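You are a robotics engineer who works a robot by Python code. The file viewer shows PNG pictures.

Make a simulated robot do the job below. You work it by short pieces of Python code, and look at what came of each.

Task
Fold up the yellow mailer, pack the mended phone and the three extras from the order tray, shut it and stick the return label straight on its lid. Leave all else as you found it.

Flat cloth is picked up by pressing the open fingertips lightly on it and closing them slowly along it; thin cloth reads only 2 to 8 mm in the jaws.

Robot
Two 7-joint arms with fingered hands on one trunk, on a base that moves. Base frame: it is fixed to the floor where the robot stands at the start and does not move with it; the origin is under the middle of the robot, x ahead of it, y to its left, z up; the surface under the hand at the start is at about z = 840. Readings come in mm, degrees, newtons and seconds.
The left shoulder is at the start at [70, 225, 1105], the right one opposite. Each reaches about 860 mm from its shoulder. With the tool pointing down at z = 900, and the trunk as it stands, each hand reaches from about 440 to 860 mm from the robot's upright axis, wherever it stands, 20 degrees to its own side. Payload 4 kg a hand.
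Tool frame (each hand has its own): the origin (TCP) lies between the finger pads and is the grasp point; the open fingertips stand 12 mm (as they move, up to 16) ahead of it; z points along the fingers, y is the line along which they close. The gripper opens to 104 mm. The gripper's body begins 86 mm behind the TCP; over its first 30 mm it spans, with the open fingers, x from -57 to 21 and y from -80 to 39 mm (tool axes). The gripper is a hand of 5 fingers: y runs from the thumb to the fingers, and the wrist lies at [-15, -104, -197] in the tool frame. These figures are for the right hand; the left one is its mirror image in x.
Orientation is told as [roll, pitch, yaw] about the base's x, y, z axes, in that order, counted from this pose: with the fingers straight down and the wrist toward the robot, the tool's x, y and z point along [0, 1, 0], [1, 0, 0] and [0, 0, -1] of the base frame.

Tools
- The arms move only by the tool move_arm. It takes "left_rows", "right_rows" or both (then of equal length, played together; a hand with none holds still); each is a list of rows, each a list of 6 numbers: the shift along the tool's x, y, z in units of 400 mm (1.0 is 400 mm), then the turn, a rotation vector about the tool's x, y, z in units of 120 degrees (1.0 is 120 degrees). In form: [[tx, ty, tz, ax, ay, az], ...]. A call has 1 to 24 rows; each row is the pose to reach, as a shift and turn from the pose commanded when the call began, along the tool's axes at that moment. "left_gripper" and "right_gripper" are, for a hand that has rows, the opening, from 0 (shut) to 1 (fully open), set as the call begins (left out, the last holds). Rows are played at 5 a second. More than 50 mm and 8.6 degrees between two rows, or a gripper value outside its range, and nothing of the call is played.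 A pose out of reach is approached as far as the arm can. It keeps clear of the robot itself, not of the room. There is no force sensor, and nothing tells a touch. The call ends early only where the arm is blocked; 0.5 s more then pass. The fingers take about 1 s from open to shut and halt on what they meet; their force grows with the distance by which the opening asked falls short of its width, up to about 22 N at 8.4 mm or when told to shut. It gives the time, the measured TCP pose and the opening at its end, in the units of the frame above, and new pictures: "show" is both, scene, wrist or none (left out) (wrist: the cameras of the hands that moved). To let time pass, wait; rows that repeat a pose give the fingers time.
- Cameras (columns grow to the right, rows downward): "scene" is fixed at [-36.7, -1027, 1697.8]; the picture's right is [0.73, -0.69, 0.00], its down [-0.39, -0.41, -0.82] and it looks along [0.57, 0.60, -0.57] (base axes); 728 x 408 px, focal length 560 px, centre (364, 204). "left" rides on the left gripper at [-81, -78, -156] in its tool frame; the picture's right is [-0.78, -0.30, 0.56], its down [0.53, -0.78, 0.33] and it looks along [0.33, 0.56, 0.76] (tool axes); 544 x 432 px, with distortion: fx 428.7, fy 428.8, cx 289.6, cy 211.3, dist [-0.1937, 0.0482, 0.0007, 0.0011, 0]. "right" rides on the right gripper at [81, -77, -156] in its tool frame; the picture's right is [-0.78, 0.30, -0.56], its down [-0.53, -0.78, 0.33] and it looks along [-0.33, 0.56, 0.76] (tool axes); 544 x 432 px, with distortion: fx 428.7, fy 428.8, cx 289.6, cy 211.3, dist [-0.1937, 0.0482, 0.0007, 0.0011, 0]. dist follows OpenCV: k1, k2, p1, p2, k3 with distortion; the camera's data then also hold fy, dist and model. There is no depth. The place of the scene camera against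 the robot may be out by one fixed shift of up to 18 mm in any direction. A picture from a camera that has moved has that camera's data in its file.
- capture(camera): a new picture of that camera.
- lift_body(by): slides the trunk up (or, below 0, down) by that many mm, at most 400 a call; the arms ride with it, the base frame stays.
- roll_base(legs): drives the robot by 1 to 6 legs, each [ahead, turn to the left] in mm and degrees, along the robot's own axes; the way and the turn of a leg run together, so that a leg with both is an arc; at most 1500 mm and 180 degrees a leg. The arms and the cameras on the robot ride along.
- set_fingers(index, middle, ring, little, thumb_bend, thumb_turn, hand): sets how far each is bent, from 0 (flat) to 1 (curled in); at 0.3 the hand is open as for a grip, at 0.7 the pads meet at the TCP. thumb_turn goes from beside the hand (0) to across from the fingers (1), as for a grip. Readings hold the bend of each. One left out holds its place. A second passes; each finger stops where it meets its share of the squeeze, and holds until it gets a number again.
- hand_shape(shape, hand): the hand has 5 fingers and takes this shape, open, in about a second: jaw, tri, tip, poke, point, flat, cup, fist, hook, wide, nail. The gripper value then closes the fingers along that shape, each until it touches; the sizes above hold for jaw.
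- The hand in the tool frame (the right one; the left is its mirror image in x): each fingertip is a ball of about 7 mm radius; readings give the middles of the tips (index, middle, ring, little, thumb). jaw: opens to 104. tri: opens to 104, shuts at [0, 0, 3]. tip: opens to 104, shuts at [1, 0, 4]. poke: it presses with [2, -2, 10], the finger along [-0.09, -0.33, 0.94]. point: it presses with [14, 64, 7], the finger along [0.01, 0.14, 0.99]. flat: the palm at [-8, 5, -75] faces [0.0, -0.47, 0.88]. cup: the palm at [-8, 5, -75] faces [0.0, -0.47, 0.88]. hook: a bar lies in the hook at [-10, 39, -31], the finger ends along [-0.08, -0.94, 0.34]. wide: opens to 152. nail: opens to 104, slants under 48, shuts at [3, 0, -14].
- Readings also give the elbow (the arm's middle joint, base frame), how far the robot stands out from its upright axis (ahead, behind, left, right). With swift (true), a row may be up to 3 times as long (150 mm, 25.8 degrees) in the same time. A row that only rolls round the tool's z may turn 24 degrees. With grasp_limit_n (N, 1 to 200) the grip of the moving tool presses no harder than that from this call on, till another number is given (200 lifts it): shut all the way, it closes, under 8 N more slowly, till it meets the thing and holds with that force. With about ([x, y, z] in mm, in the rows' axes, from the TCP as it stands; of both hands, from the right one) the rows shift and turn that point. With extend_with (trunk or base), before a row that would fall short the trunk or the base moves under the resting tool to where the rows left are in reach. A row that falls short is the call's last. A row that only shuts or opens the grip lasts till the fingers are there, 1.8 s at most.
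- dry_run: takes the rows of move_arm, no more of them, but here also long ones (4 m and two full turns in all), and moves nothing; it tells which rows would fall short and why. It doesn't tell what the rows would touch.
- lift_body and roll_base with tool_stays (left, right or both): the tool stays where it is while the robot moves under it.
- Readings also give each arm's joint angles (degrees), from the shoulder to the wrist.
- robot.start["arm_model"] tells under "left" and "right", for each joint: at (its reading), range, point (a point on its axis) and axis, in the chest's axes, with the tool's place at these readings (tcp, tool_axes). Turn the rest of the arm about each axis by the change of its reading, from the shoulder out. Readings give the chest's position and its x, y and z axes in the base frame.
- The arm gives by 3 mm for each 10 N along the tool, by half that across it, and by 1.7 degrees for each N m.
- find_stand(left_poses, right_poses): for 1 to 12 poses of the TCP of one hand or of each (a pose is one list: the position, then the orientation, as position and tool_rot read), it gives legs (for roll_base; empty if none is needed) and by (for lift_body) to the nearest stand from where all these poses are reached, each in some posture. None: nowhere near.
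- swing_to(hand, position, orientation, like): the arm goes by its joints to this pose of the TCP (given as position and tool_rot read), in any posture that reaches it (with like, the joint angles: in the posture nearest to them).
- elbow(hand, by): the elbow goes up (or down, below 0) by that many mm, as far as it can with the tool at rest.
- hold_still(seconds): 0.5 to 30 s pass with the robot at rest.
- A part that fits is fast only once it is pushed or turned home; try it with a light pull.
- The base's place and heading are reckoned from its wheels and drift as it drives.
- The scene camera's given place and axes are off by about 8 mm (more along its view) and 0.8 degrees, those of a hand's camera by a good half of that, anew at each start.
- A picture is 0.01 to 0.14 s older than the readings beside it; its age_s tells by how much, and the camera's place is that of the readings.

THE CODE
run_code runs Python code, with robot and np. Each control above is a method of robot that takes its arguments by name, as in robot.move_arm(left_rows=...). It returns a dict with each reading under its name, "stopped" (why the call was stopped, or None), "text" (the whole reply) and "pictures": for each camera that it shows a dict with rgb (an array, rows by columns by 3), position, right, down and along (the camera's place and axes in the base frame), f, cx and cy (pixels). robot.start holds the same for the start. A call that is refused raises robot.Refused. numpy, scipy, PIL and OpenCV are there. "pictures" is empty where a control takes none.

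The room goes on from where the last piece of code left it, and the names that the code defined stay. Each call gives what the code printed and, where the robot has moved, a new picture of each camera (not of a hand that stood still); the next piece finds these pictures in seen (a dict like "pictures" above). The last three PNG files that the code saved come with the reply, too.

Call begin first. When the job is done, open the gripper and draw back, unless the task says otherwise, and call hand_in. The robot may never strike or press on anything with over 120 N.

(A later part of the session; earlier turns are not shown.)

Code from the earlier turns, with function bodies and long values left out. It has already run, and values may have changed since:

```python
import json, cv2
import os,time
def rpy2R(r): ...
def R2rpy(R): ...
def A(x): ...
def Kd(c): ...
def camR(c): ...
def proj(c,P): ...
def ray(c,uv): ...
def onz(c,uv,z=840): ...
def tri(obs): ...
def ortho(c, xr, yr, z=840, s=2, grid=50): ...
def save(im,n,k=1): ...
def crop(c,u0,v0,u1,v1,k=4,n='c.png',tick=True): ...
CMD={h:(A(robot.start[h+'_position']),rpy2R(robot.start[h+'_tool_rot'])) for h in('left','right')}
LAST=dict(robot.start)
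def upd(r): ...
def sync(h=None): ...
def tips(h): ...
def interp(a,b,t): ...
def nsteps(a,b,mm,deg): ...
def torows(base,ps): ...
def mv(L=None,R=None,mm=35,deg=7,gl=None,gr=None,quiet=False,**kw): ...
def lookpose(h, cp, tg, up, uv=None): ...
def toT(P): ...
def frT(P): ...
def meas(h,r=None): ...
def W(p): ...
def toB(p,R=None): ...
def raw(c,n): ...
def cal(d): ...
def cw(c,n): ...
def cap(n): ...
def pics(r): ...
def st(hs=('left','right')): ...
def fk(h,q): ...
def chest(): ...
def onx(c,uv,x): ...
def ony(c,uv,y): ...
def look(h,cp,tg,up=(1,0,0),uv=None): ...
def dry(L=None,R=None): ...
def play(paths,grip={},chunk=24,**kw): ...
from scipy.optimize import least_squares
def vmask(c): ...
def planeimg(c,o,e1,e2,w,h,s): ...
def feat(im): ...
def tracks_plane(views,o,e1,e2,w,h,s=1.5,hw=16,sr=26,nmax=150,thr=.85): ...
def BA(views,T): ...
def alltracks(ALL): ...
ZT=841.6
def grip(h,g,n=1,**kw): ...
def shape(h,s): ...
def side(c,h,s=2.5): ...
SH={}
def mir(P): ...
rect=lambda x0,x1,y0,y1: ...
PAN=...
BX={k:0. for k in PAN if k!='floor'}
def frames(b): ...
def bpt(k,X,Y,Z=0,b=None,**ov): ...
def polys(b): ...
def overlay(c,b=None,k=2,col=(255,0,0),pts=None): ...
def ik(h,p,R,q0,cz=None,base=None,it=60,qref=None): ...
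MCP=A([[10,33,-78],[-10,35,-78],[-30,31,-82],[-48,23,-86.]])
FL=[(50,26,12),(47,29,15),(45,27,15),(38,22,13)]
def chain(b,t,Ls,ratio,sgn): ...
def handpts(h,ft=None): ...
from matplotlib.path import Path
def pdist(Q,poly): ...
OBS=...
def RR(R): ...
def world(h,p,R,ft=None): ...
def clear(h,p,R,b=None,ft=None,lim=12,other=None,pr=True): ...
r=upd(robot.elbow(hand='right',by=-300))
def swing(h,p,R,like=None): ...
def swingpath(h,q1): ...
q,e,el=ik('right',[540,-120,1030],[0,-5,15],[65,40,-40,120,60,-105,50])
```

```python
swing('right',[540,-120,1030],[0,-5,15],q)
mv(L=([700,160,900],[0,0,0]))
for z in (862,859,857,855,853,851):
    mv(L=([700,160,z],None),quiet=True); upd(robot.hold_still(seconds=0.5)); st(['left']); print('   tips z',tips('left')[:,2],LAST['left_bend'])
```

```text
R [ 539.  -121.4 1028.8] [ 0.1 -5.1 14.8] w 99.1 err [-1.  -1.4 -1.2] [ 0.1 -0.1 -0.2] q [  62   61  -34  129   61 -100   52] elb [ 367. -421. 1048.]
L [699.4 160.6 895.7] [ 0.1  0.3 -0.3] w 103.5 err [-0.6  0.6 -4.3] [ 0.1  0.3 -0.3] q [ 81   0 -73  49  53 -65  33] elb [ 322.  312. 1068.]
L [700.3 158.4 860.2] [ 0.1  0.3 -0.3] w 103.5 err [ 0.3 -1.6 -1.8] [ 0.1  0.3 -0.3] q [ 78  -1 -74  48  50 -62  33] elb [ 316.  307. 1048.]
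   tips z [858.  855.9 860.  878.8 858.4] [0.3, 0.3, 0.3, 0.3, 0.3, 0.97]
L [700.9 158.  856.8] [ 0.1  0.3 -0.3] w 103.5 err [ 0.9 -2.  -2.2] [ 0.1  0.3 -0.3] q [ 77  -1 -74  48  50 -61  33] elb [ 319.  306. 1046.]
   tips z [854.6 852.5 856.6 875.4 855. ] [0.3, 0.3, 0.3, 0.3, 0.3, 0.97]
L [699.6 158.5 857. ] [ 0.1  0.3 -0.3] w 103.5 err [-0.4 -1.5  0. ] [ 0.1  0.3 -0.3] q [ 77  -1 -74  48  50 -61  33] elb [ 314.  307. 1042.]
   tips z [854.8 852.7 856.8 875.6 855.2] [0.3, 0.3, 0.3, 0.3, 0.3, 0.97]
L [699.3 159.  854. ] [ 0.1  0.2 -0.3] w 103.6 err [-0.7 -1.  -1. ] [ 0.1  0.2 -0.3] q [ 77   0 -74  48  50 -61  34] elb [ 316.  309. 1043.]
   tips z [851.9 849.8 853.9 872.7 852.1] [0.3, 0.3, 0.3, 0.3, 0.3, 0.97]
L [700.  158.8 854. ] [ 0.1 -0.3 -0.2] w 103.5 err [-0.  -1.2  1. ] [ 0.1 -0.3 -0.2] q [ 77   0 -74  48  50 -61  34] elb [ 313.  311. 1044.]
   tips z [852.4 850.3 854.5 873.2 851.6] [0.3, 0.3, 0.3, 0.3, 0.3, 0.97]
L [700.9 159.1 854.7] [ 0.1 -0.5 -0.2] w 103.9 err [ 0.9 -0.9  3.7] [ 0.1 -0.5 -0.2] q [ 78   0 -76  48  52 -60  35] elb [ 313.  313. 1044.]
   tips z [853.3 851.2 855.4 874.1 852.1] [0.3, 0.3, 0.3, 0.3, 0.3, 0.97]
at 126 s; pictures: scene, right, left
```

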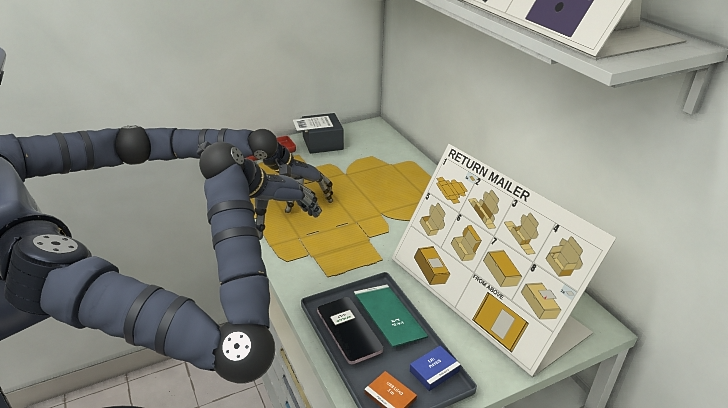

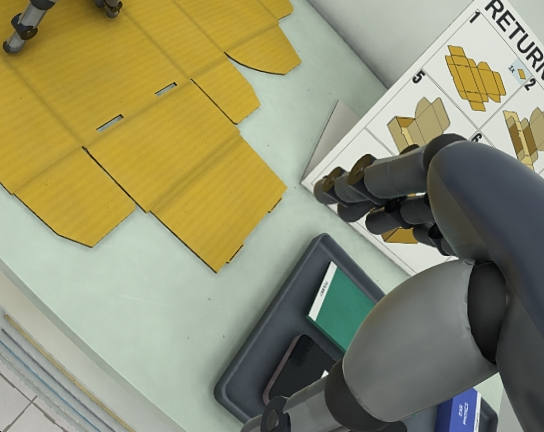

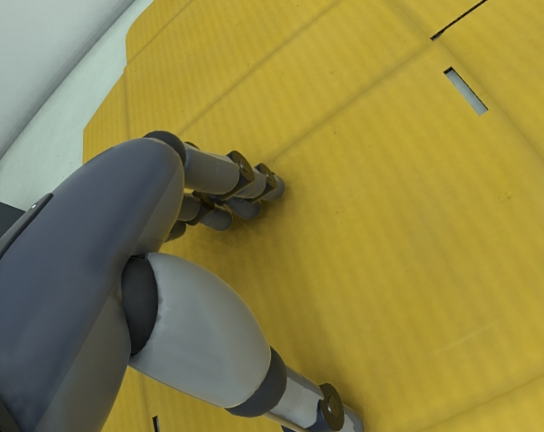

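```python
def settle(s=0.5): return upd(robot.hold_still(seconds=s))
def show(b=None,names=('scene','left','right'),hs=None,k=1.6):
    global CUR
    CUR={n:cap(n) for n in names}; ims=[]
    for n in names:
        if n=='scene':
            im=overlay(CUR[n],b,k=3)[int(60*3):int(60*3)+int(432*k),150*3:150*3+int(544*k)]
        else: im=overlay(CUR[n],b,k=k)
        ims.append(im[:int(432*k),:int(544*k)])
    while len(ims)%2: ims.append(np.zeros_like(ims[0]))
    o=np.vstack([np.hstack(ims[i:i+2]) for i in range(0,len(ims),2)]); save(o,'a.png')
mv(L=([700,160,852],None),quiet=True)
mv(L=([650,160,852],None),mm=8)
BX['x']-=50
show()
```

```text
L [651.6 159.4 854.4] [ 0.2 -0.4 -0.2] w 103.7 err [ 1.6 -0.6  2.4] [ 0.2 -0.4 -0.2] q [ 76   9 -77  69  47 -67  45] elb [ 299.  360. 1031.]
at 128 s; pictures: scene, left, a.png
```

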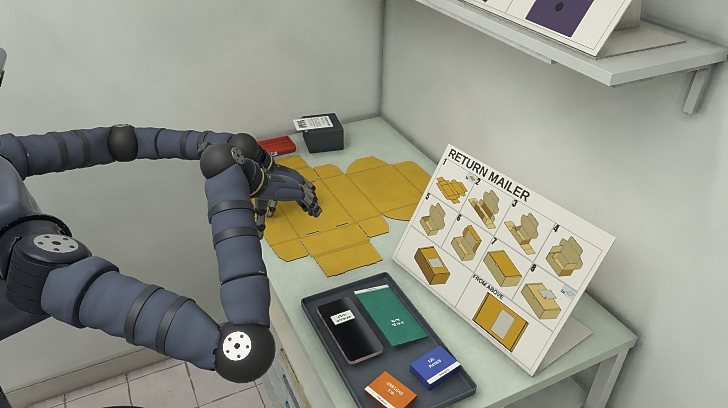

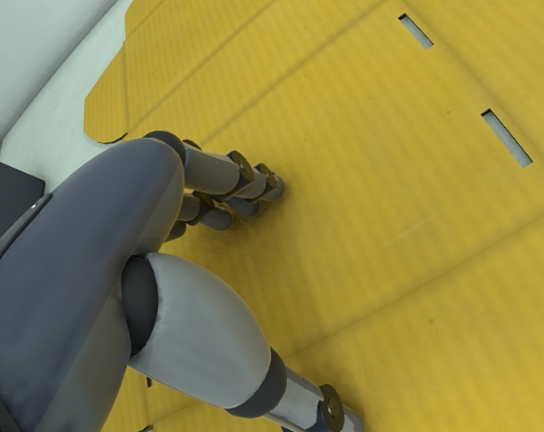

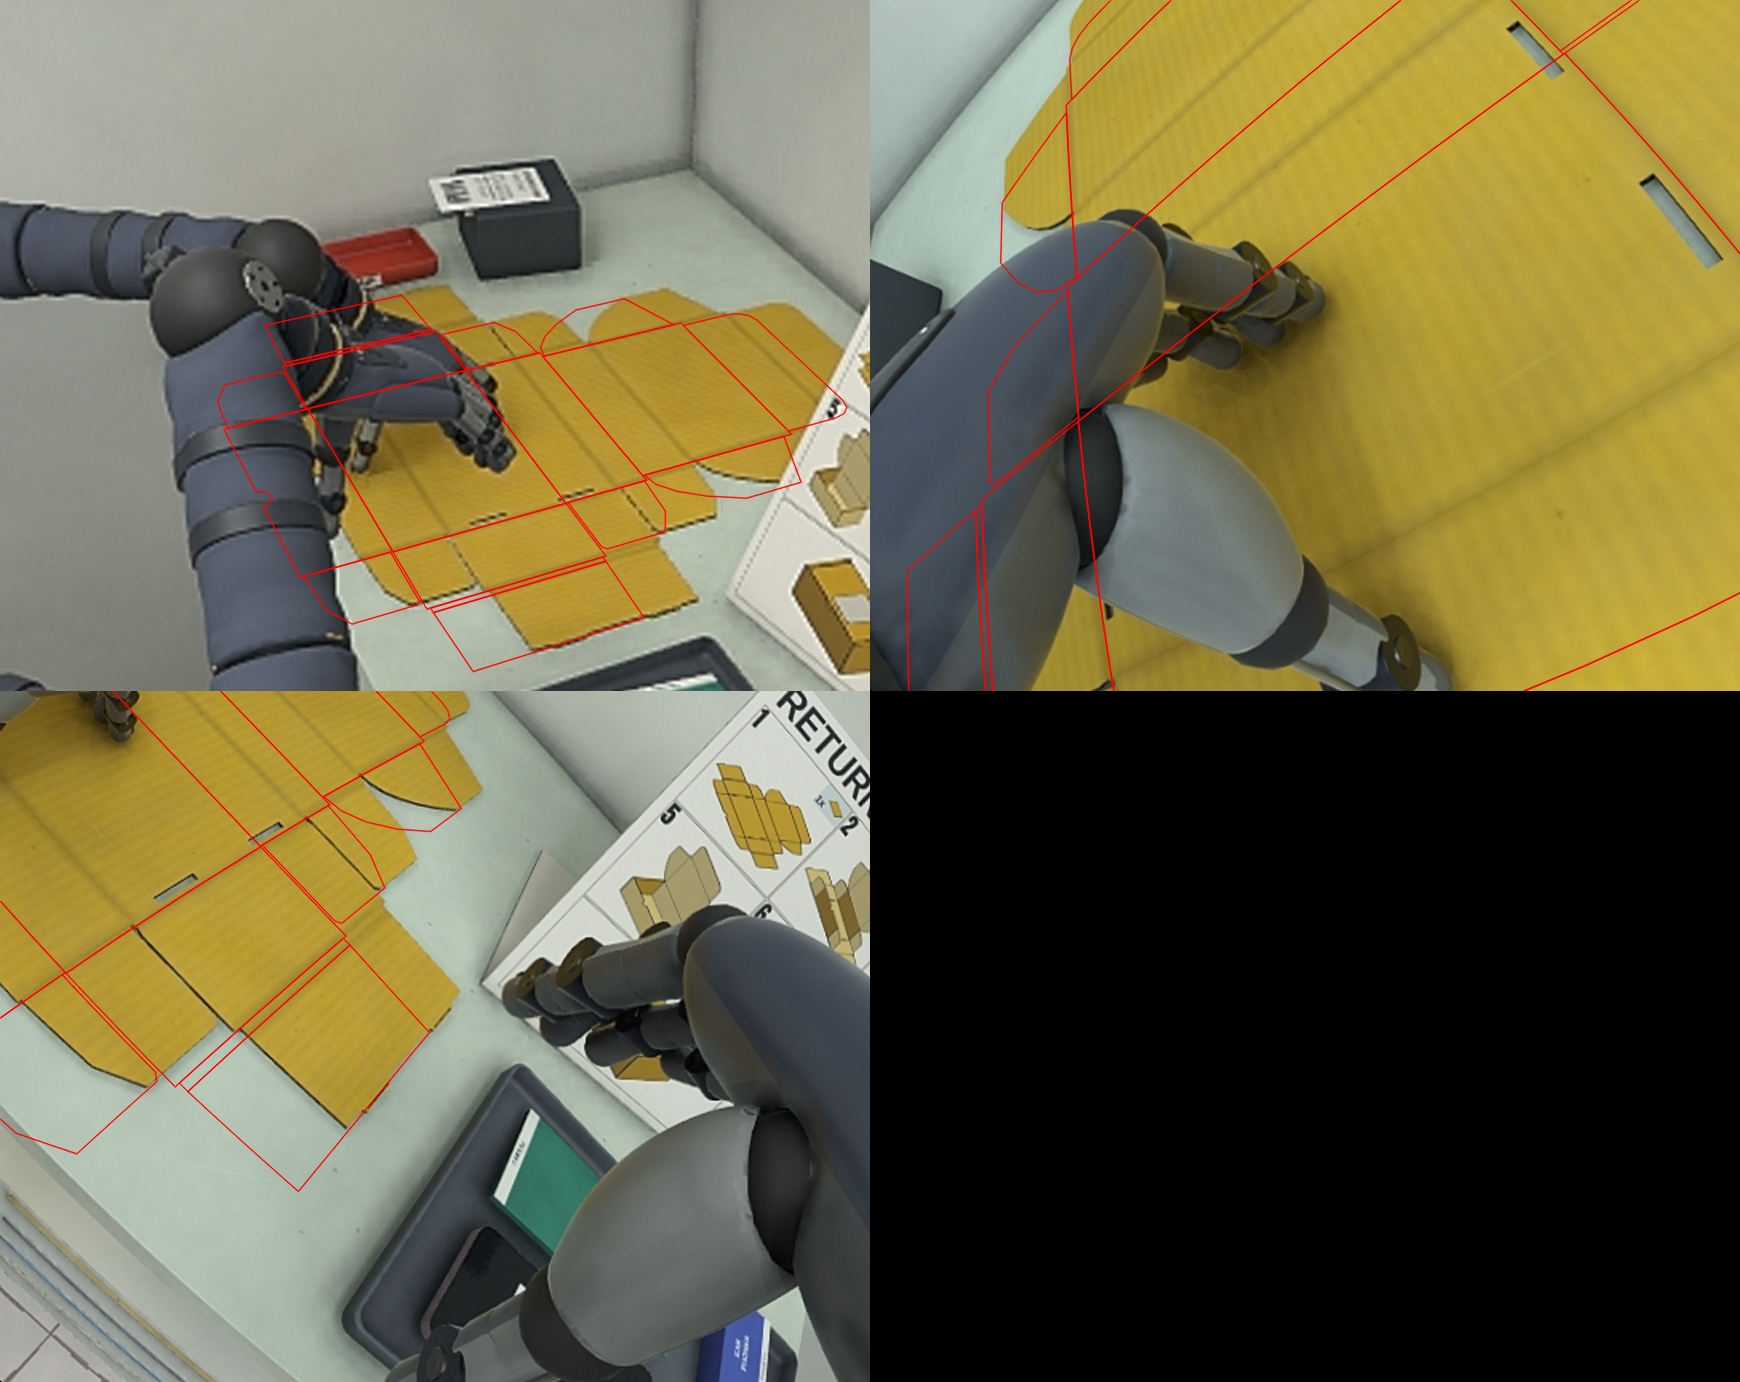

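```python
BX['x']+=50
mv(L=([650,200,930],None))
def zoom(key,y0,z0,s=10,x=0):
    c,(p,R),ft=SH[key]; im,_=planeimg(dict(c,name='x'),p+R@A([x,y0+30,z0-25.]),-R[:,1],R[:,2],60,50,s)
    im=np.clip((im/255.)**0.6*255,0,255).astype(np.uint8)
    for t in ft: cv2.circle(im,(int((y0+30-t[1])*s),int((t[2]-z0+25)*s)),70,(0,255,0),1)
    return im
save(np.vstack([np.hstack([zoom(('wide',None),-80,-20),zoom(('nail',.4),-35,-15),zoom(('nail',.4),35,-15)]),np.hstack([zoom(('nail',1),-58,-3),zoom(('nail',1),55,-3),zoom(('poke',None),3,-3)])]),'a.png')
```

```text
L [649.8 201.1 930.9] [ 0.2  0.1 -0.2] w 103.7 err [-0.2  1.1  0.9] [ 0.2  0.1 -0.2] q [ 82  14 -73  71  54 -72  39] elb [ 293.  385. 1072.]
at 129 s; pictures: scene, left, a.png
```

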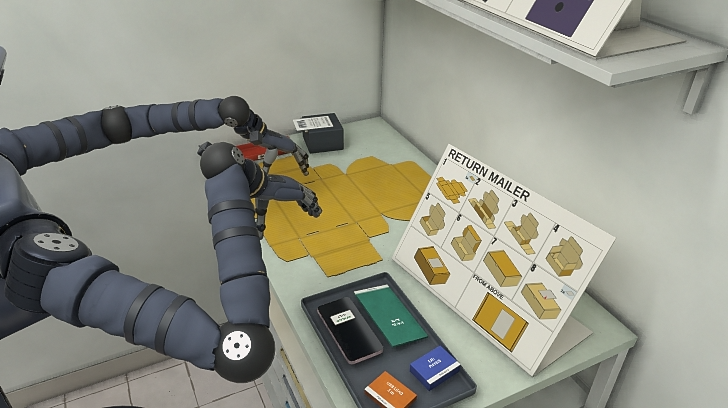

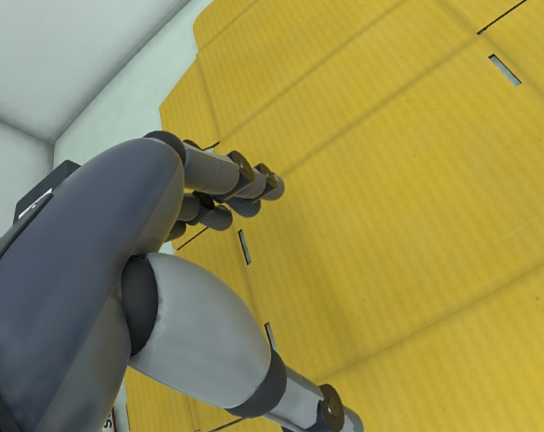

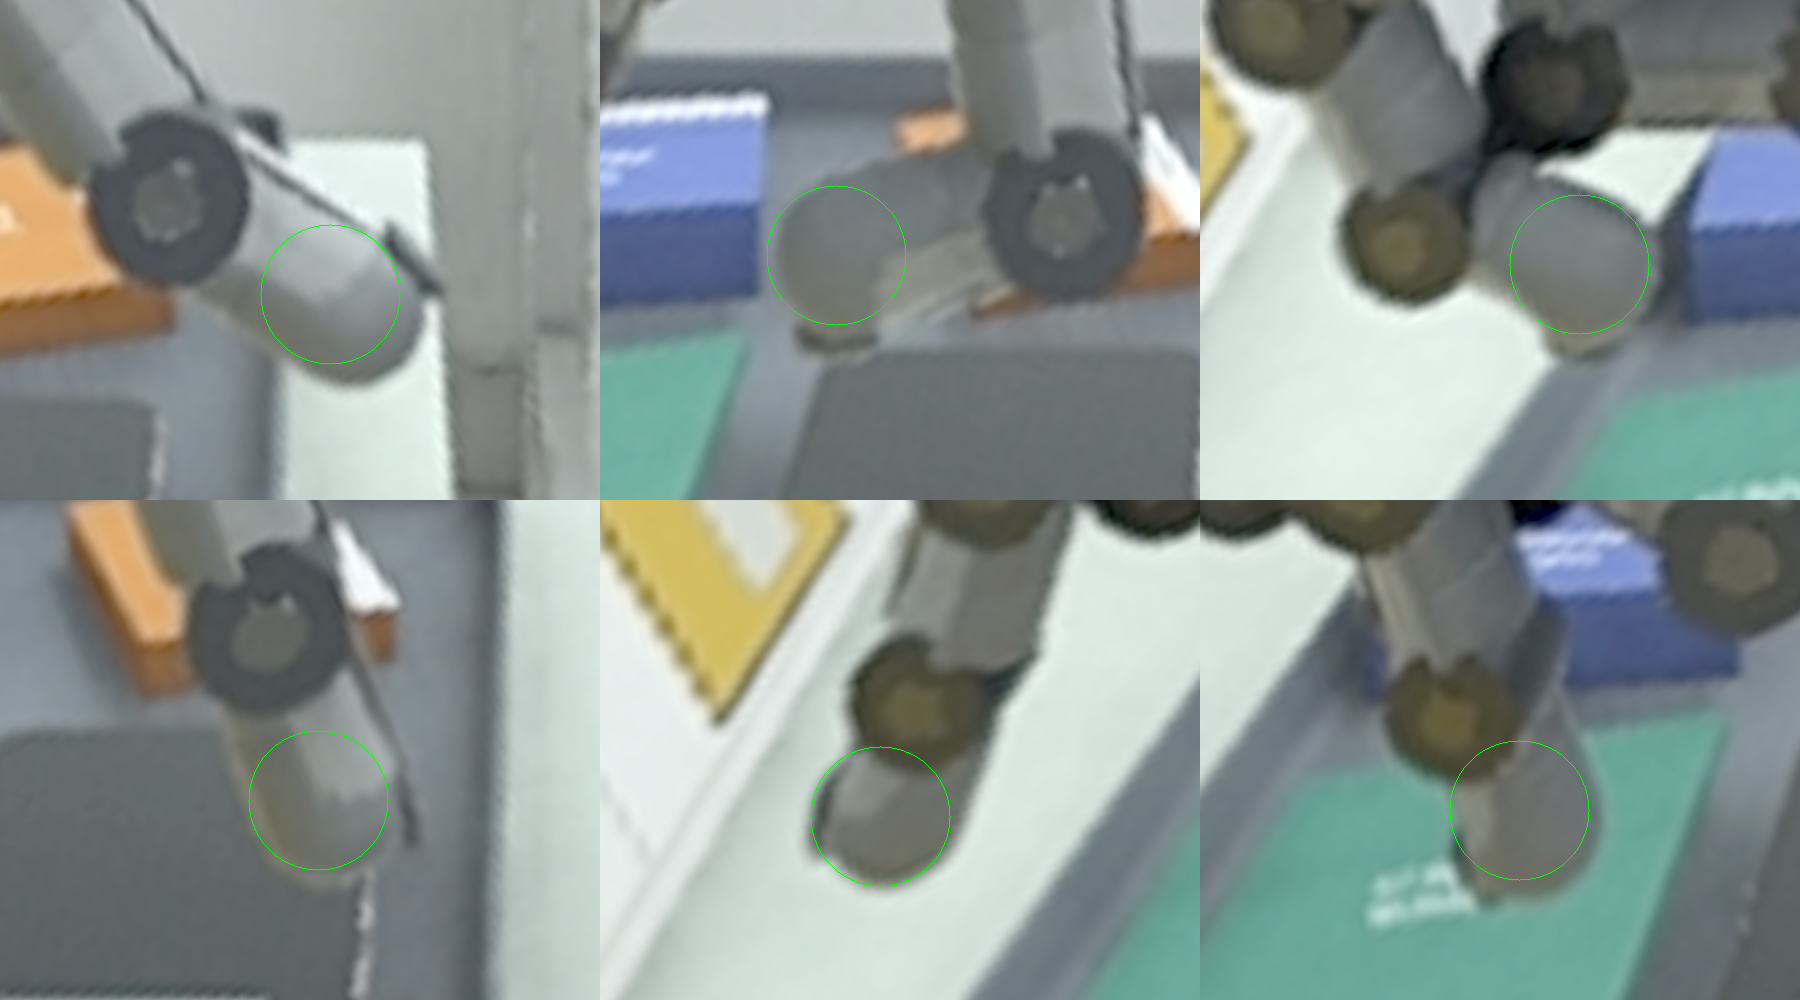

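```python
def fingers(h,**k): return upd(robot.set_fingers(hand=h,**k))
mv(L=([735,215,900],[0,-10,-15]),gl=0.0); settle(1)
mv(L=([735,215,860],None),mm=15); print(tips('left'))
shape('right','nail'); grip('right',0.4); settle(1.5); print(LAST['right_fingertips'])
fingers('right',index=0.0); settle(1.5); print(LAST['right_fingertips'])
clear('right',[564,90,837],[0,0,0],other=meas('left'),lim=40)
```

```text
L [735.1 216.  899.3] [ -0.  -10.1 -15. ] w 71.6 err [ 0.1  1.  -0.7] [-0.  -0.1  0. ] q [ 78   6 -68  45  63 -49   4] elb [ 308.  345. 1050.]
L [735.4 214.5 860.8] [  0.1 -10.2 -15. ] w 10.5 err [ 0.4 -0.5  0.8] [ 0.  -0.2  0. ] q [ 75   5 -70  43  64 -44   4] elb [ 305.  341. 1038.]
[[742.  207.3 857.9]
 [750.9 221.9 858.9]
 [752.9 237.7 862.9]
 [755.1 253.5 875. ]
 [720.5 218.5 855.3]]
[[2.1, 28.3, -15.1], [-9.2, -3.7, -46.9], [-24.9, -6.8, -55.6], [-37.5, -8.2, -61.3], [2.2, -29.2, -14.8]]
[[10.9, 83.6, -16.2], [-9.2, -3.7, -46.9], [-24.9, -6.8, -55.6], [-37.5, -8.2, -61.3], [1.3, -27.5, -15.5]]
   r [564.  90. 837.] floor/index2:2 table/thumb2:3 F/thumb2:9 eFR/ring0:26
at 139 s; pictures: scene, left
```

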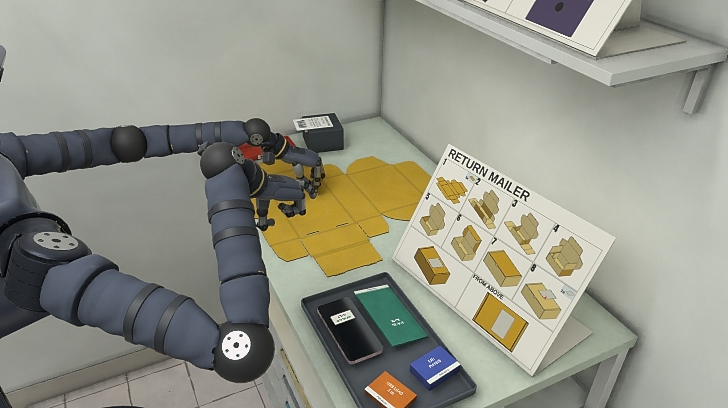

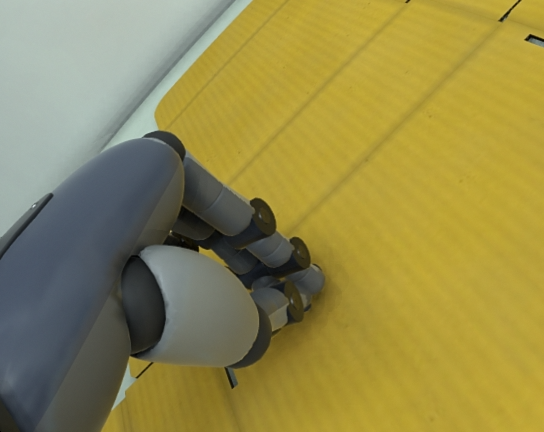

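```python
fingers('right',index=1.0); settle(3); print(LAST['right_fingertips'],LAST['right_bend'])
def press(h,z0,z1,step=1.5,thr=3.0,pr=True):
    p=CMD[h][0].copy()
    for z in np.arange(z0,z1-.01,-step):
        p[2]=z; mv(**{h[0].upper():(p.copy(),None)},quiet=True,mm=10); settle()
        e=meas(h)[0][2]-z
        if pr: print(f'{z:.1f}:{e:.1f}',end=' ')
        if e>thr: break
    print(); st([h])
mv(L=([735,215,862],[0,-3,-15]),quiet=True); print(tips('left'))
press('left',857,848)
print(tips('left'))
```

```text
[[3.8, -16.2, -42.6], [-9.2, -3.7, -46.9], [-24.9, -6.8, -55.6], [-37.5, -8.2, -61.3], [1.3, -27.5, -15.5]] [0.91, 0.93, 0.95, 0.96, 0.42, 1.0]
[[736.  208.1 858.9]
 [738.9 224.1 859.1]
 [745.4 240.9 862.6]
 [750.7 256.1 873.9]
 [734.1 216.2 861.7]]
857.0:-0.5 855.5:-1.0 854.0:0.6 852.5:2.1 851.0:3.5 
L [734.6 215.8 854.5] [ -0.1  -3.1 -14.9] w 0.1 err [-0.4  0.8  3.5] [-0.1 -0.1  0.1] q [ 80  -2 -72  28  73 -49  -5] elb [ 321.  301. 1056.]
[[736.  208.7 850.8]
 [739.  224.8 851. ]
 [745.4 241.6 854.6]
 [750.6 256.8 865.8]
 [734.1 216.9 853.6]]
at 149 s; pictures: scene, right, left
```

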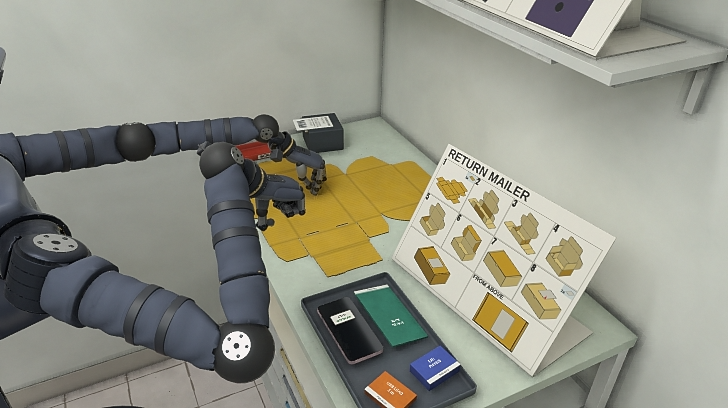

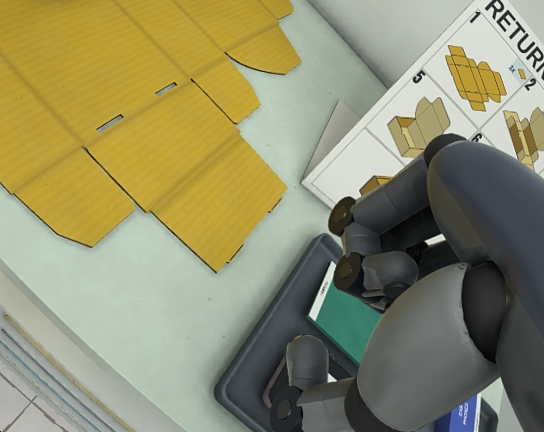

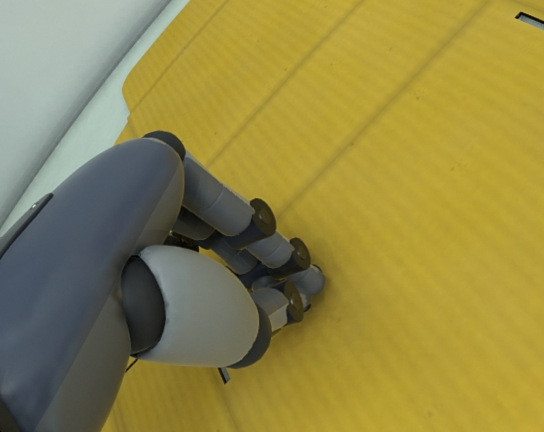

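```python
mv(R=[([560,60,950],[0,0,0]),([563,90,855],None)])
press('right',842,830,thr=1.8)
print(tips('right')[4],LAST['right_fingertips'][4])
c=cap('right'); save(overlay(c,k=2.5),'a.png')
```

```text
R [562.6  88.8 854.9] [-0.1 -0.1  0.1] w 33.5 err [-0.4 -1.2 -0.1] [-0.1 -0.1  0.1] q [ 69  26 -76 104  36 -98  85] elb [ 444. -232. 1010.]
842.0:-0.4 840.5:0.1 839.0:0.7 837.5:0.9 836.0:0.1 834.5:-0.6 833.0:0.0 831.5:1.3 830.0:2.7 
R [563.3  91.1 832.7] [0.1 0.1 0.1] w 33.3 err [0.3 1.1 2.7] [0.1 0.1 0.1] q [ 67  26 -77 102  33 -96  86] elb [ 440. -233.  996.]
[535.8  92.3 848.3] [1.3, -27.5, -15.5]
at 161 s; pictures: scene, right, a.png
```

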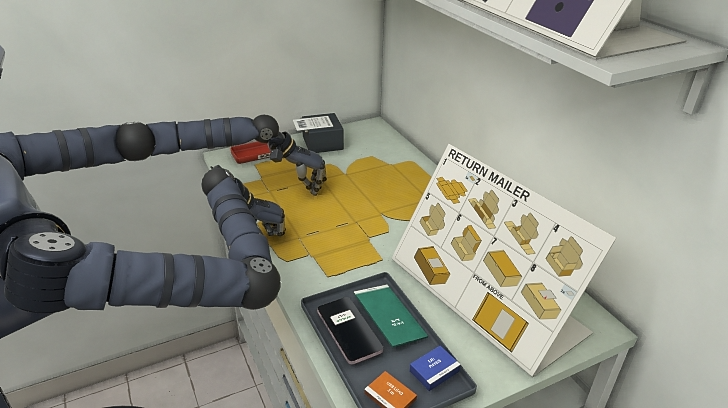

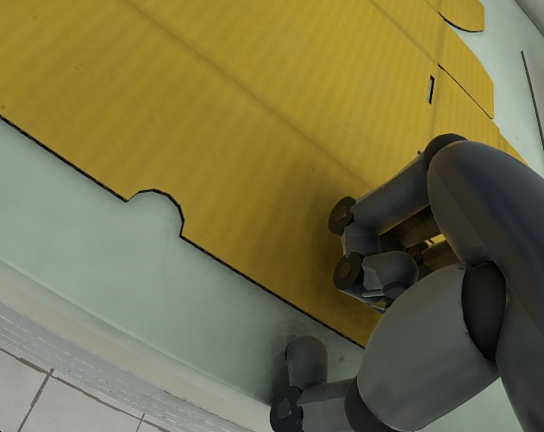

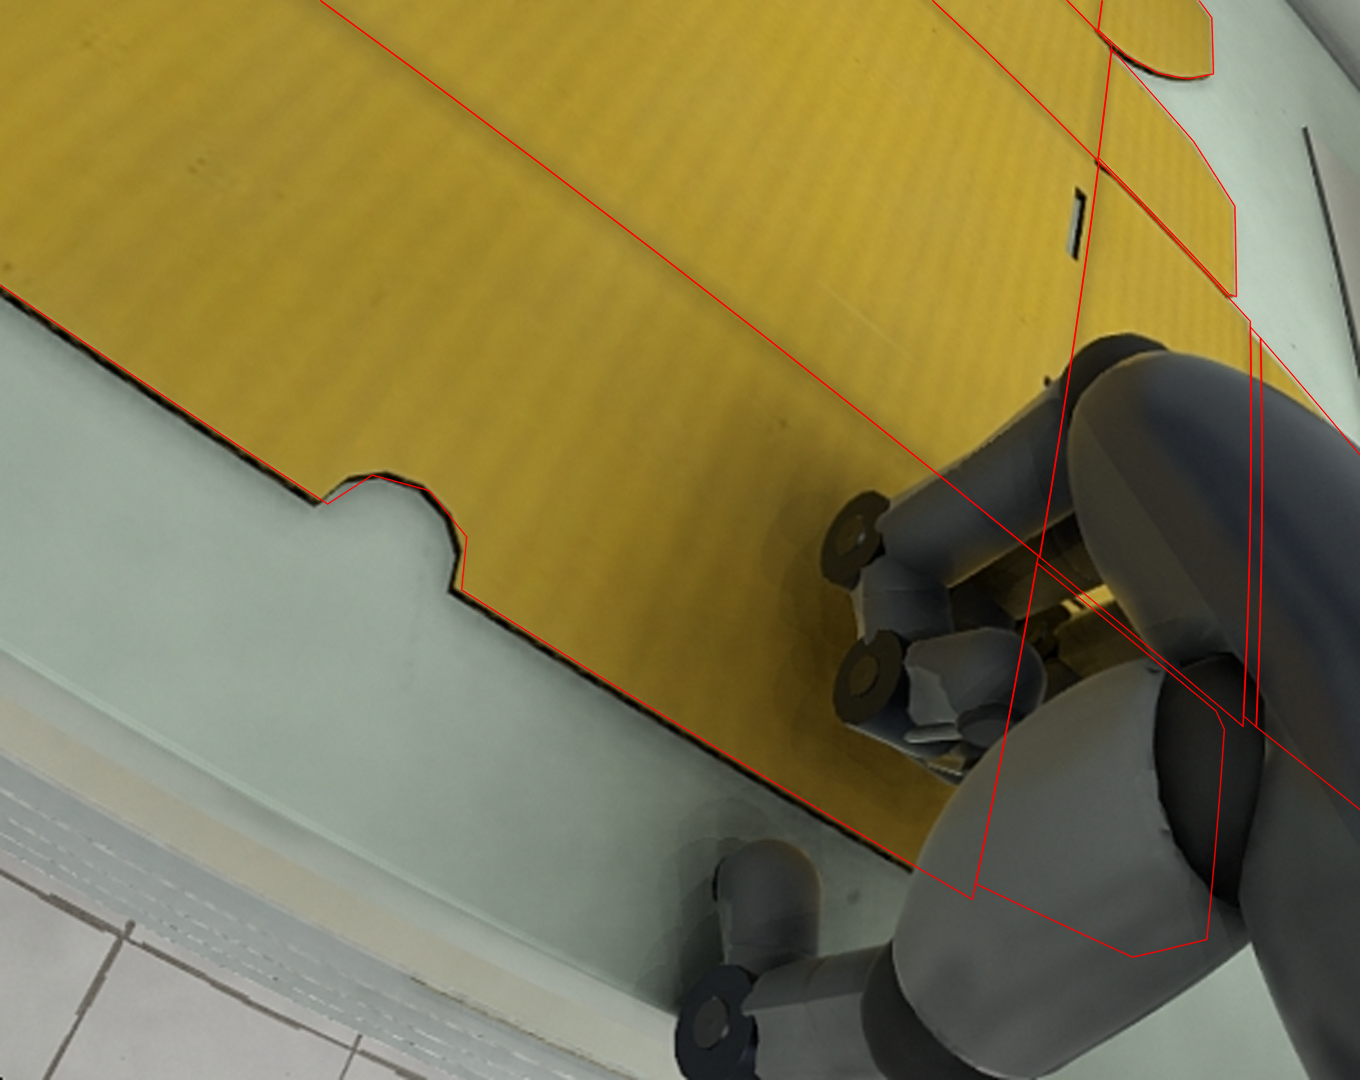

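```python
ims=[]
def cr(c,box,k=4): return crop(c,*box,k=k,n=None,tick=False)
for u in (572,576,579,581):
    mv(R=([u,90,831.5],None),mm=2.5,quiet=True); settle(); st(['right']); print(tips('right')[4])
    ims.append(cr(cap('right'),(240,280,380,400)))
for z in (835,840):
    mv(R=([581.5,90,z],None),mm=2,quiet=True); settle(); st(['right']); print(tips('right')[4])
    ims.append(cr(cap('right'),(240,280,380,400)))
save(np.vstack([np.hstack(ims[:3]),np.hstack(ims[3:])]),'a.png')
```

```text
R [571.6  89.8 833.3] [0.1 0.1 0.1] w 33.3 err [-0.4 -0.2  1.8] [0.1 0.1 0.1] q [ 67  26 -76 101  34 -94  85] elb [ 442. -232. 1000.]
[544.1  91.1 848.9]
R [574.9  90.4 832.7] [0.  0.1 0.1] w 33.4 err [-1.1  0.4  1.2] [-0.   0.1  0.1] q [ 67  26 -76 100  34 -94  84] elb [ 439. -235. 1001.]
[547.4  91.7 848.2]
R [577.1  88.8 833.7] [-0.1  0.1  0.1] w 34.3 err [-1.9 -1.2  2.2] [-0.1  0.1  0.1] q [ 67  26 -76 100  34 -94  84] elb [ 439. -235. 1001.]
[548.   89.5 848.1]
R [578.   89.8 832.9] [0.  0.1 0.1] w 34.3 err [-3.  -0.2  1.4] [-0.   0.1  0.1] q [ 67  26 -76  99  34 -93  84] elb [ 439. -235. 1001.]
[548.8  90.5 847.4]
R [581.1  89.3 834.8] [-0.1 -0.1  0.1] w 34.5 err [-0.4 -0.7 -0.2] [-0.1 -0.1  0.1] q [ 69  26 -77 100  35 -93  84] elb [ 445. -235. 1008.]
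[552.2  90.5 849.6]
R [580.5  89.6 837.8] [-0.1 -0.1  0.1] w 33.4 err [-1.  -0.4 -2.2] [-0.1 -0.1  0.1] q [ 69  26 -77 100  35 -94  84] elb [ 442. -232. 1007.]
[552.6  89.9 853.4]
at 169 s; pictures: scene, right, a.png
```

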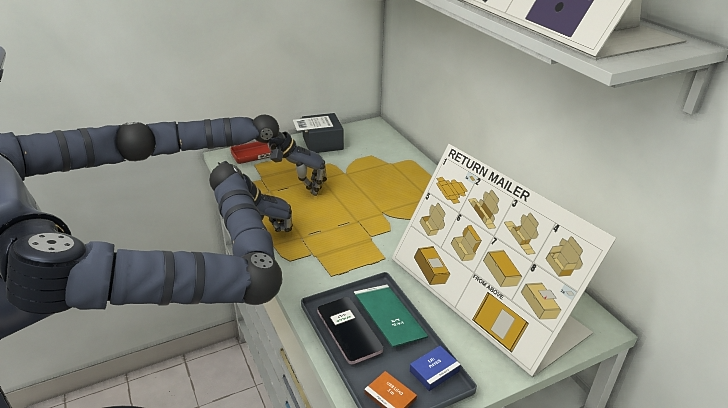

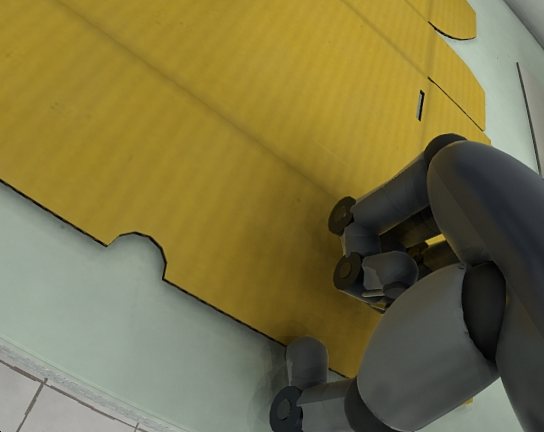

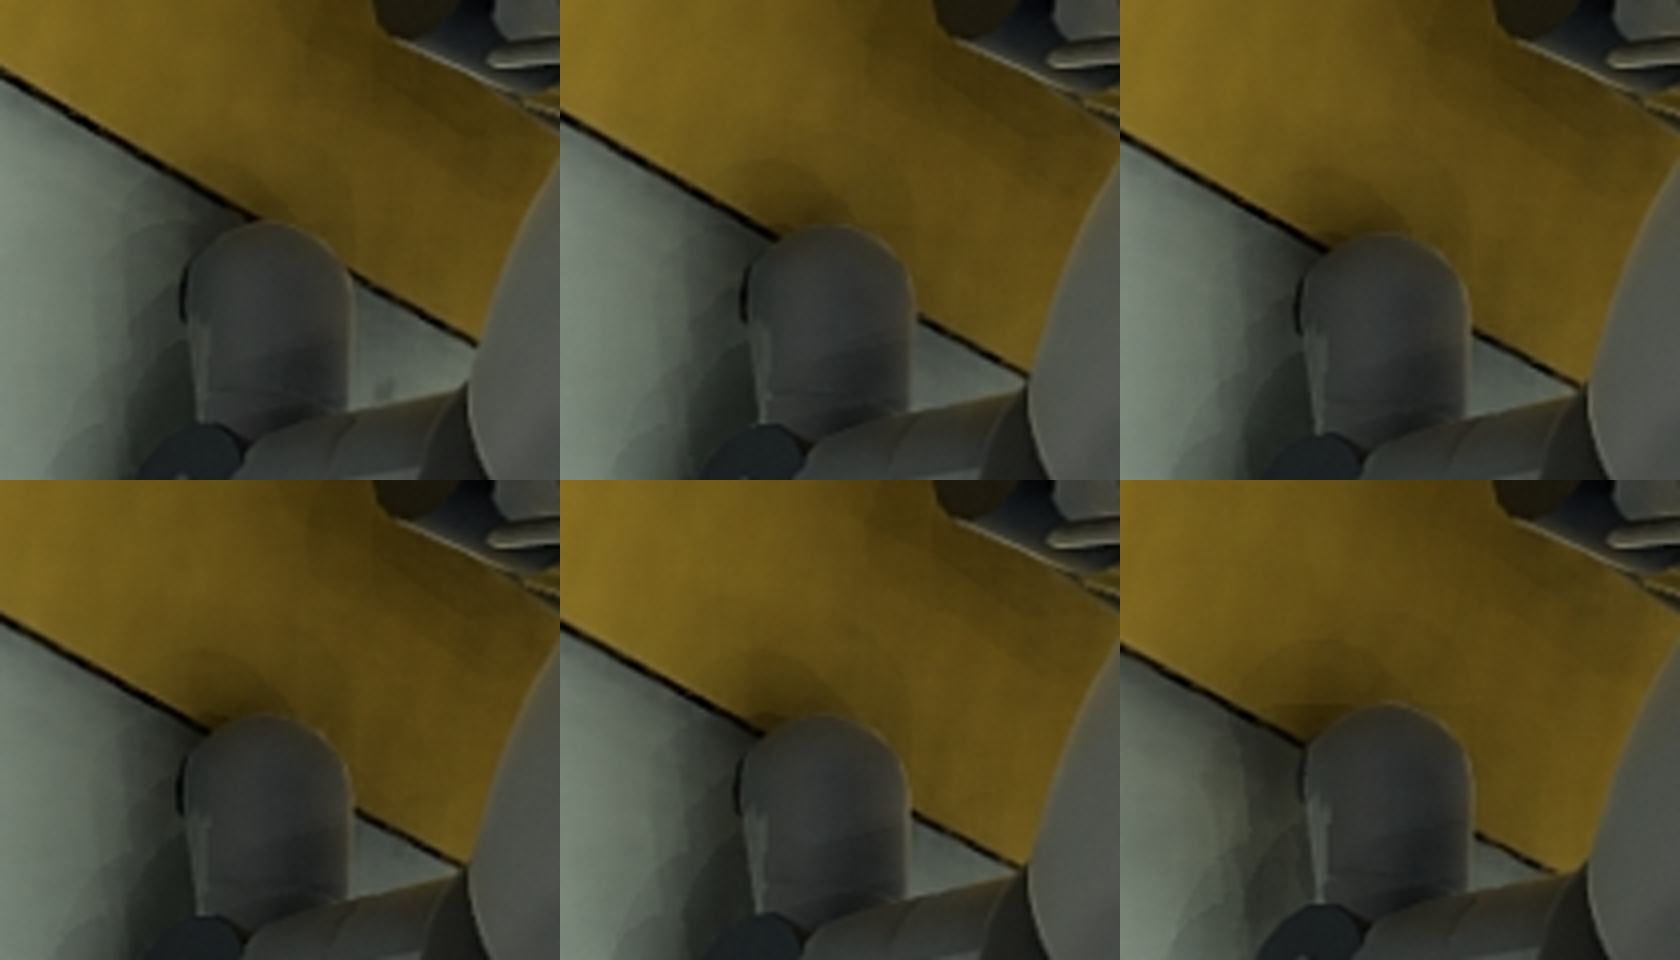

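```python
def ymask(c):
    im=c['rgb'].astype(np.float32)+1; r,g,b=im[...,0],im[...,1],im[...,2]
    m=((r-b)/(r+b)>0.33)&(g/r>0.62)&(g/r<1.02)&(r>35)
    return m
def prep(c):
    if 'dt' in c: return c
    m=ymask(c); g=np.log(cv2.GaussianBlur(c['rgb'][...,0].astype(np.float32),(0,0),0.9)+8)
    e=cv2.Canny(np.clip((g-2.5)*80,0,255).astype(np.uint8),12,28,L2gradient=True)>0
    mm=cv2.morphologyEx(m.astype(np.uint8),cv2.MORPH_OPEN,np.ones((2,2),np.uint8),anchor=(0,0)) if False else m.astype(np.uint8)
    near=cv2.dilate(cv2.medianBlur(mm*255,3),np.ones((5,5),np.uint8))>0
    c['m']=m; c['near']=cv2.dilate(near.astype(np.uint8),np.ones((7,7),np.uint8))>0; c['e']=e&near
    c['dt']=cv2.distanceTransform((~c['e']).astype(np.uint8),cv2.DIST_L2,5)
    im=c['rgb'].astype(np.float32); c['bg']=(~near)&(im[...,1]>95)&(im[...,1]>im[...,2]+2)
    return c
CUT={}
for k,v in PAN.items():
    P=A(v[3]); S=[]
    for i in range(len(P)):
        a,b=P[i],P[(i+1)%len(P)]; n=max(1,int(np.linalg.norm(b-a)/6)); hinge=False
        Q=a+(b-a)*((np.arange(n)+.5)/n)[:,None]
        for q in Q:
            h=any(k2!=k and pdist(A([[*q,0]]),v2[3])[0]<0.3 for k2,v2 in PAN.items()); S.append([*q,0,h])
    CUT[k]=A(S)
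from scipy.ndimage import map_coordinates
def visible(c,b,F=None):
    F=F or frames(b); out={}; o=c['position']
    hs=[world(h,*c.get('hands',{}).get(h,meas(h))) for h in('left','right')]; HP=np.vstack([x[0] for x in hs]);HR=np.r_[hs[0][1],hs[1][1]]
    ok=np.linalg.norm(HP-o,axis=1)>60; HP,HR=HP[ok],HR[ok]
    for k,(R,t) in F.items():
        Q=t+CUT[k][:,:3]@R.T; vis=np.ones(len(Q),bool)
        for k2,(R2,t2) in F.items():
            if k2==k: continue
            a=(o-t2)@R2; q=(Q-t2)@R2; s=a[2]/(a[2]-q[:,2]+1e-9); X=a+(q-a)*s[:,None]; X[:,2]=0
            vis&=~((s>0)&(s<1)&(np.abs(q[:,2])>1.5)&(pdist(X,PAN[k2][3])<=0))
        d=Q-o; L=np.linalg.norm(d,axis=1); d/=L[:,None]; w=HP-o; s=d@w.T; dd=np.sqrt(np.maximum((w*w).sum(1)[None]-s*s,0))
        vis&=~((dd<HR+3)&(s>0)&(s<L[:,None])).any(1)
        q=(Q-o)@camR(c); uv=proj(c,Q); H,Wd=c['rgb'].shape[:2]
        vis&=(q[:,2]>20)&(np.hypot(q[:,0],q[:,1])<1.1*q[:,2])&(uv[:,0]>2)&(uv[:,0]<Wd-3)&(uv[:,1]>2)&(uv[:,1]<H-3)
        out[k]=vis
    return out
def fit(cs,keys,b=None,rng={},iters=4,pr=True,tau0=8):
    b=dict(b or BX); cs=[prep(c) for c in cs]
    def pts(bb,c,vis):
        F=frames(bb); return np.vstack([F[k][1]+CUT[k][vis[k],:3]@F[k][0].T for k in PAN]),np.concatenate([np.where(CUT[k][vis[k],3]>0,.3,1) for k in PAN])
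    def cost(bb,V,tau):
        t=0
        for c,vis in zip(cs,V):
            Q,w=pts(bb,c,vis)
            if len(Q)==0: continue
            uv=proj(c,Q); d=map_coordinates(c['dt'],[uv[:,1],uv[:,0]],order=1,mode='constant',cval=50)
            t+=(w*(d*d/(d*d+tau*tau)-0.6)).sum()
        return t
    for k,(lo,hi) in rng.items():
        best=[]
        for a in np.linspace(lo,hi,int(min(60,max(8,(hi-lo)/2.5)))):
            bb=dict(b,**{k:a}); best.append((cost(bb,[visible(c,bb) for c in cs],3),a))
        b[k]=min(best)[1]
    from scipy.optimize import minimize
    for tau in np.geomspace(tau0,1.5,iters):
        V=[visible(c,b) for c in cs]; x0=A([b[k] for k in keys])
        def res(x):
            bb=dict(b,**dict(zip(keys,x))); o=[]
            for c,vis in zip(cs,V):
                Q,w=pts(bb,c,vis)
                if len(Q)==0: continue
                uv=proj(c,Q); d=map_coordinates(c['dt'],[uv[:,1],uv[:,0]],order=1,mode='nearest'); o.append(np.sqrt(w)*d/np.sqrt(d*d+tau*tau))
            return np.r_[np.concatenate(o),(x-x0)*0.02]
        def jac(x): return np.stack([(res(x+e*.3)-res(x-e*.3))/.6 for e in np.eye(len(x))],1)
        s=least_squares(res,x0,jac=jac,max_nfev=12); b.update(zip(keys,map(float,s.x)))
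    if pr: print('fit',{k:round(b[k],1) for k in keys})
    return b
def show(keys=None,names=('scene','left','right'),rng={},k=1.6,new=True,**kw):
    global CUR
    if new: CUR={n:cap(n) for n in names}
    if keys: BX.update(fit(list(CUR.values()),keys,rng=rng,**kw))
    ims=[]
    for n,c in CUR.items():
        kk=3 if n=='scene' else k; im=cv2.resize(c['rgb'],None,fx=kk,fy=kk,interpolation=cv2.INTER_CUBIC); F=frames(BX); vis=visible(c,BX,F)
        for p in PAN:
            if vis[p].any():
                for u in proj(c,F[p][1]+CUT[p][vis[p],:3]@F[p][0].T): cv2.circle(im,tuple(np.int32((u+.5)*kk)),1,(255,0,0),-1)
        if n=='scene': im=im[60*3:,170*3:]
        ims.append(im[:int(432*k),:int(544*k)])
    while len(ims)%2: ims.append(np.zeros_like(ims[0]))
    save(np.vstack([np.hstack(ims[i:i+2]) for i in range(0,len(ims),2)]),'a.png')
t0=time.time(); show(['x','y','yaw','F']); print(time.time()-t0)
```

```text
fit {'x': 706.3, 'y': 163.0, 'yaw': 0.8, 'F': 7.2}
9.986191987991333
at 169 s; pictures: a.png
```

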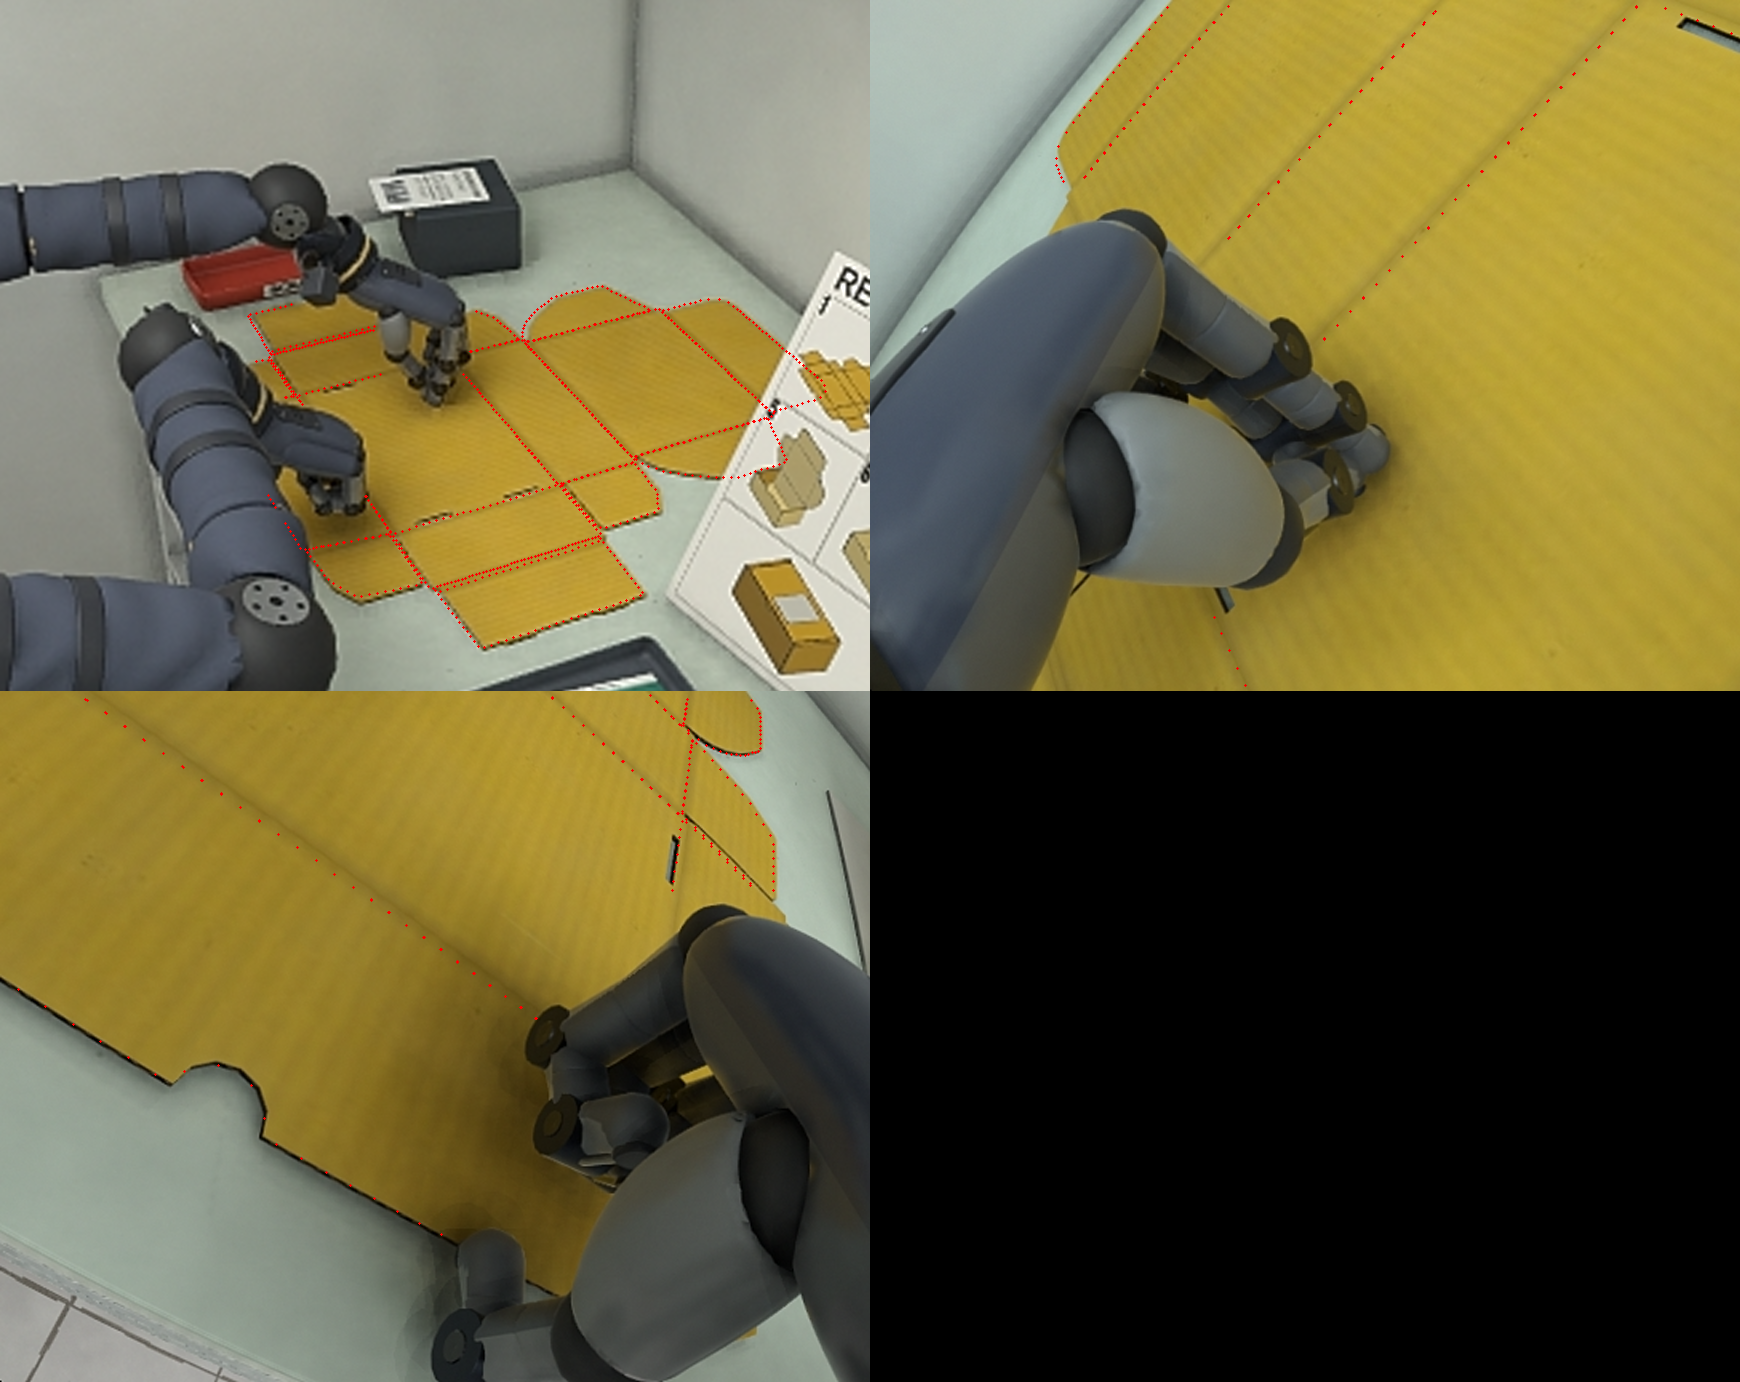

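```python
c0=cap('right')
mv(R=([582.5,90,849],None),mm=2); settle()
c1=cap('right')
save(np.hstack([overlay(c0,dict(BX,F=0),k=1.7),overlay(c1,dict(BX,F=0),k=1.7)]),'a.png')
```

```text
R [584.   88.9 850.5] [-0.1 -0.1  0.1] w 33.4 err [ 1.5 -1.1  1.5] [-0.1 -0.1  0.1] q [ 70  26 -76 100  36 -94  83] elb [ 446. -233. 1011.]
at 170 s; pictures: scene, right, a.png
```

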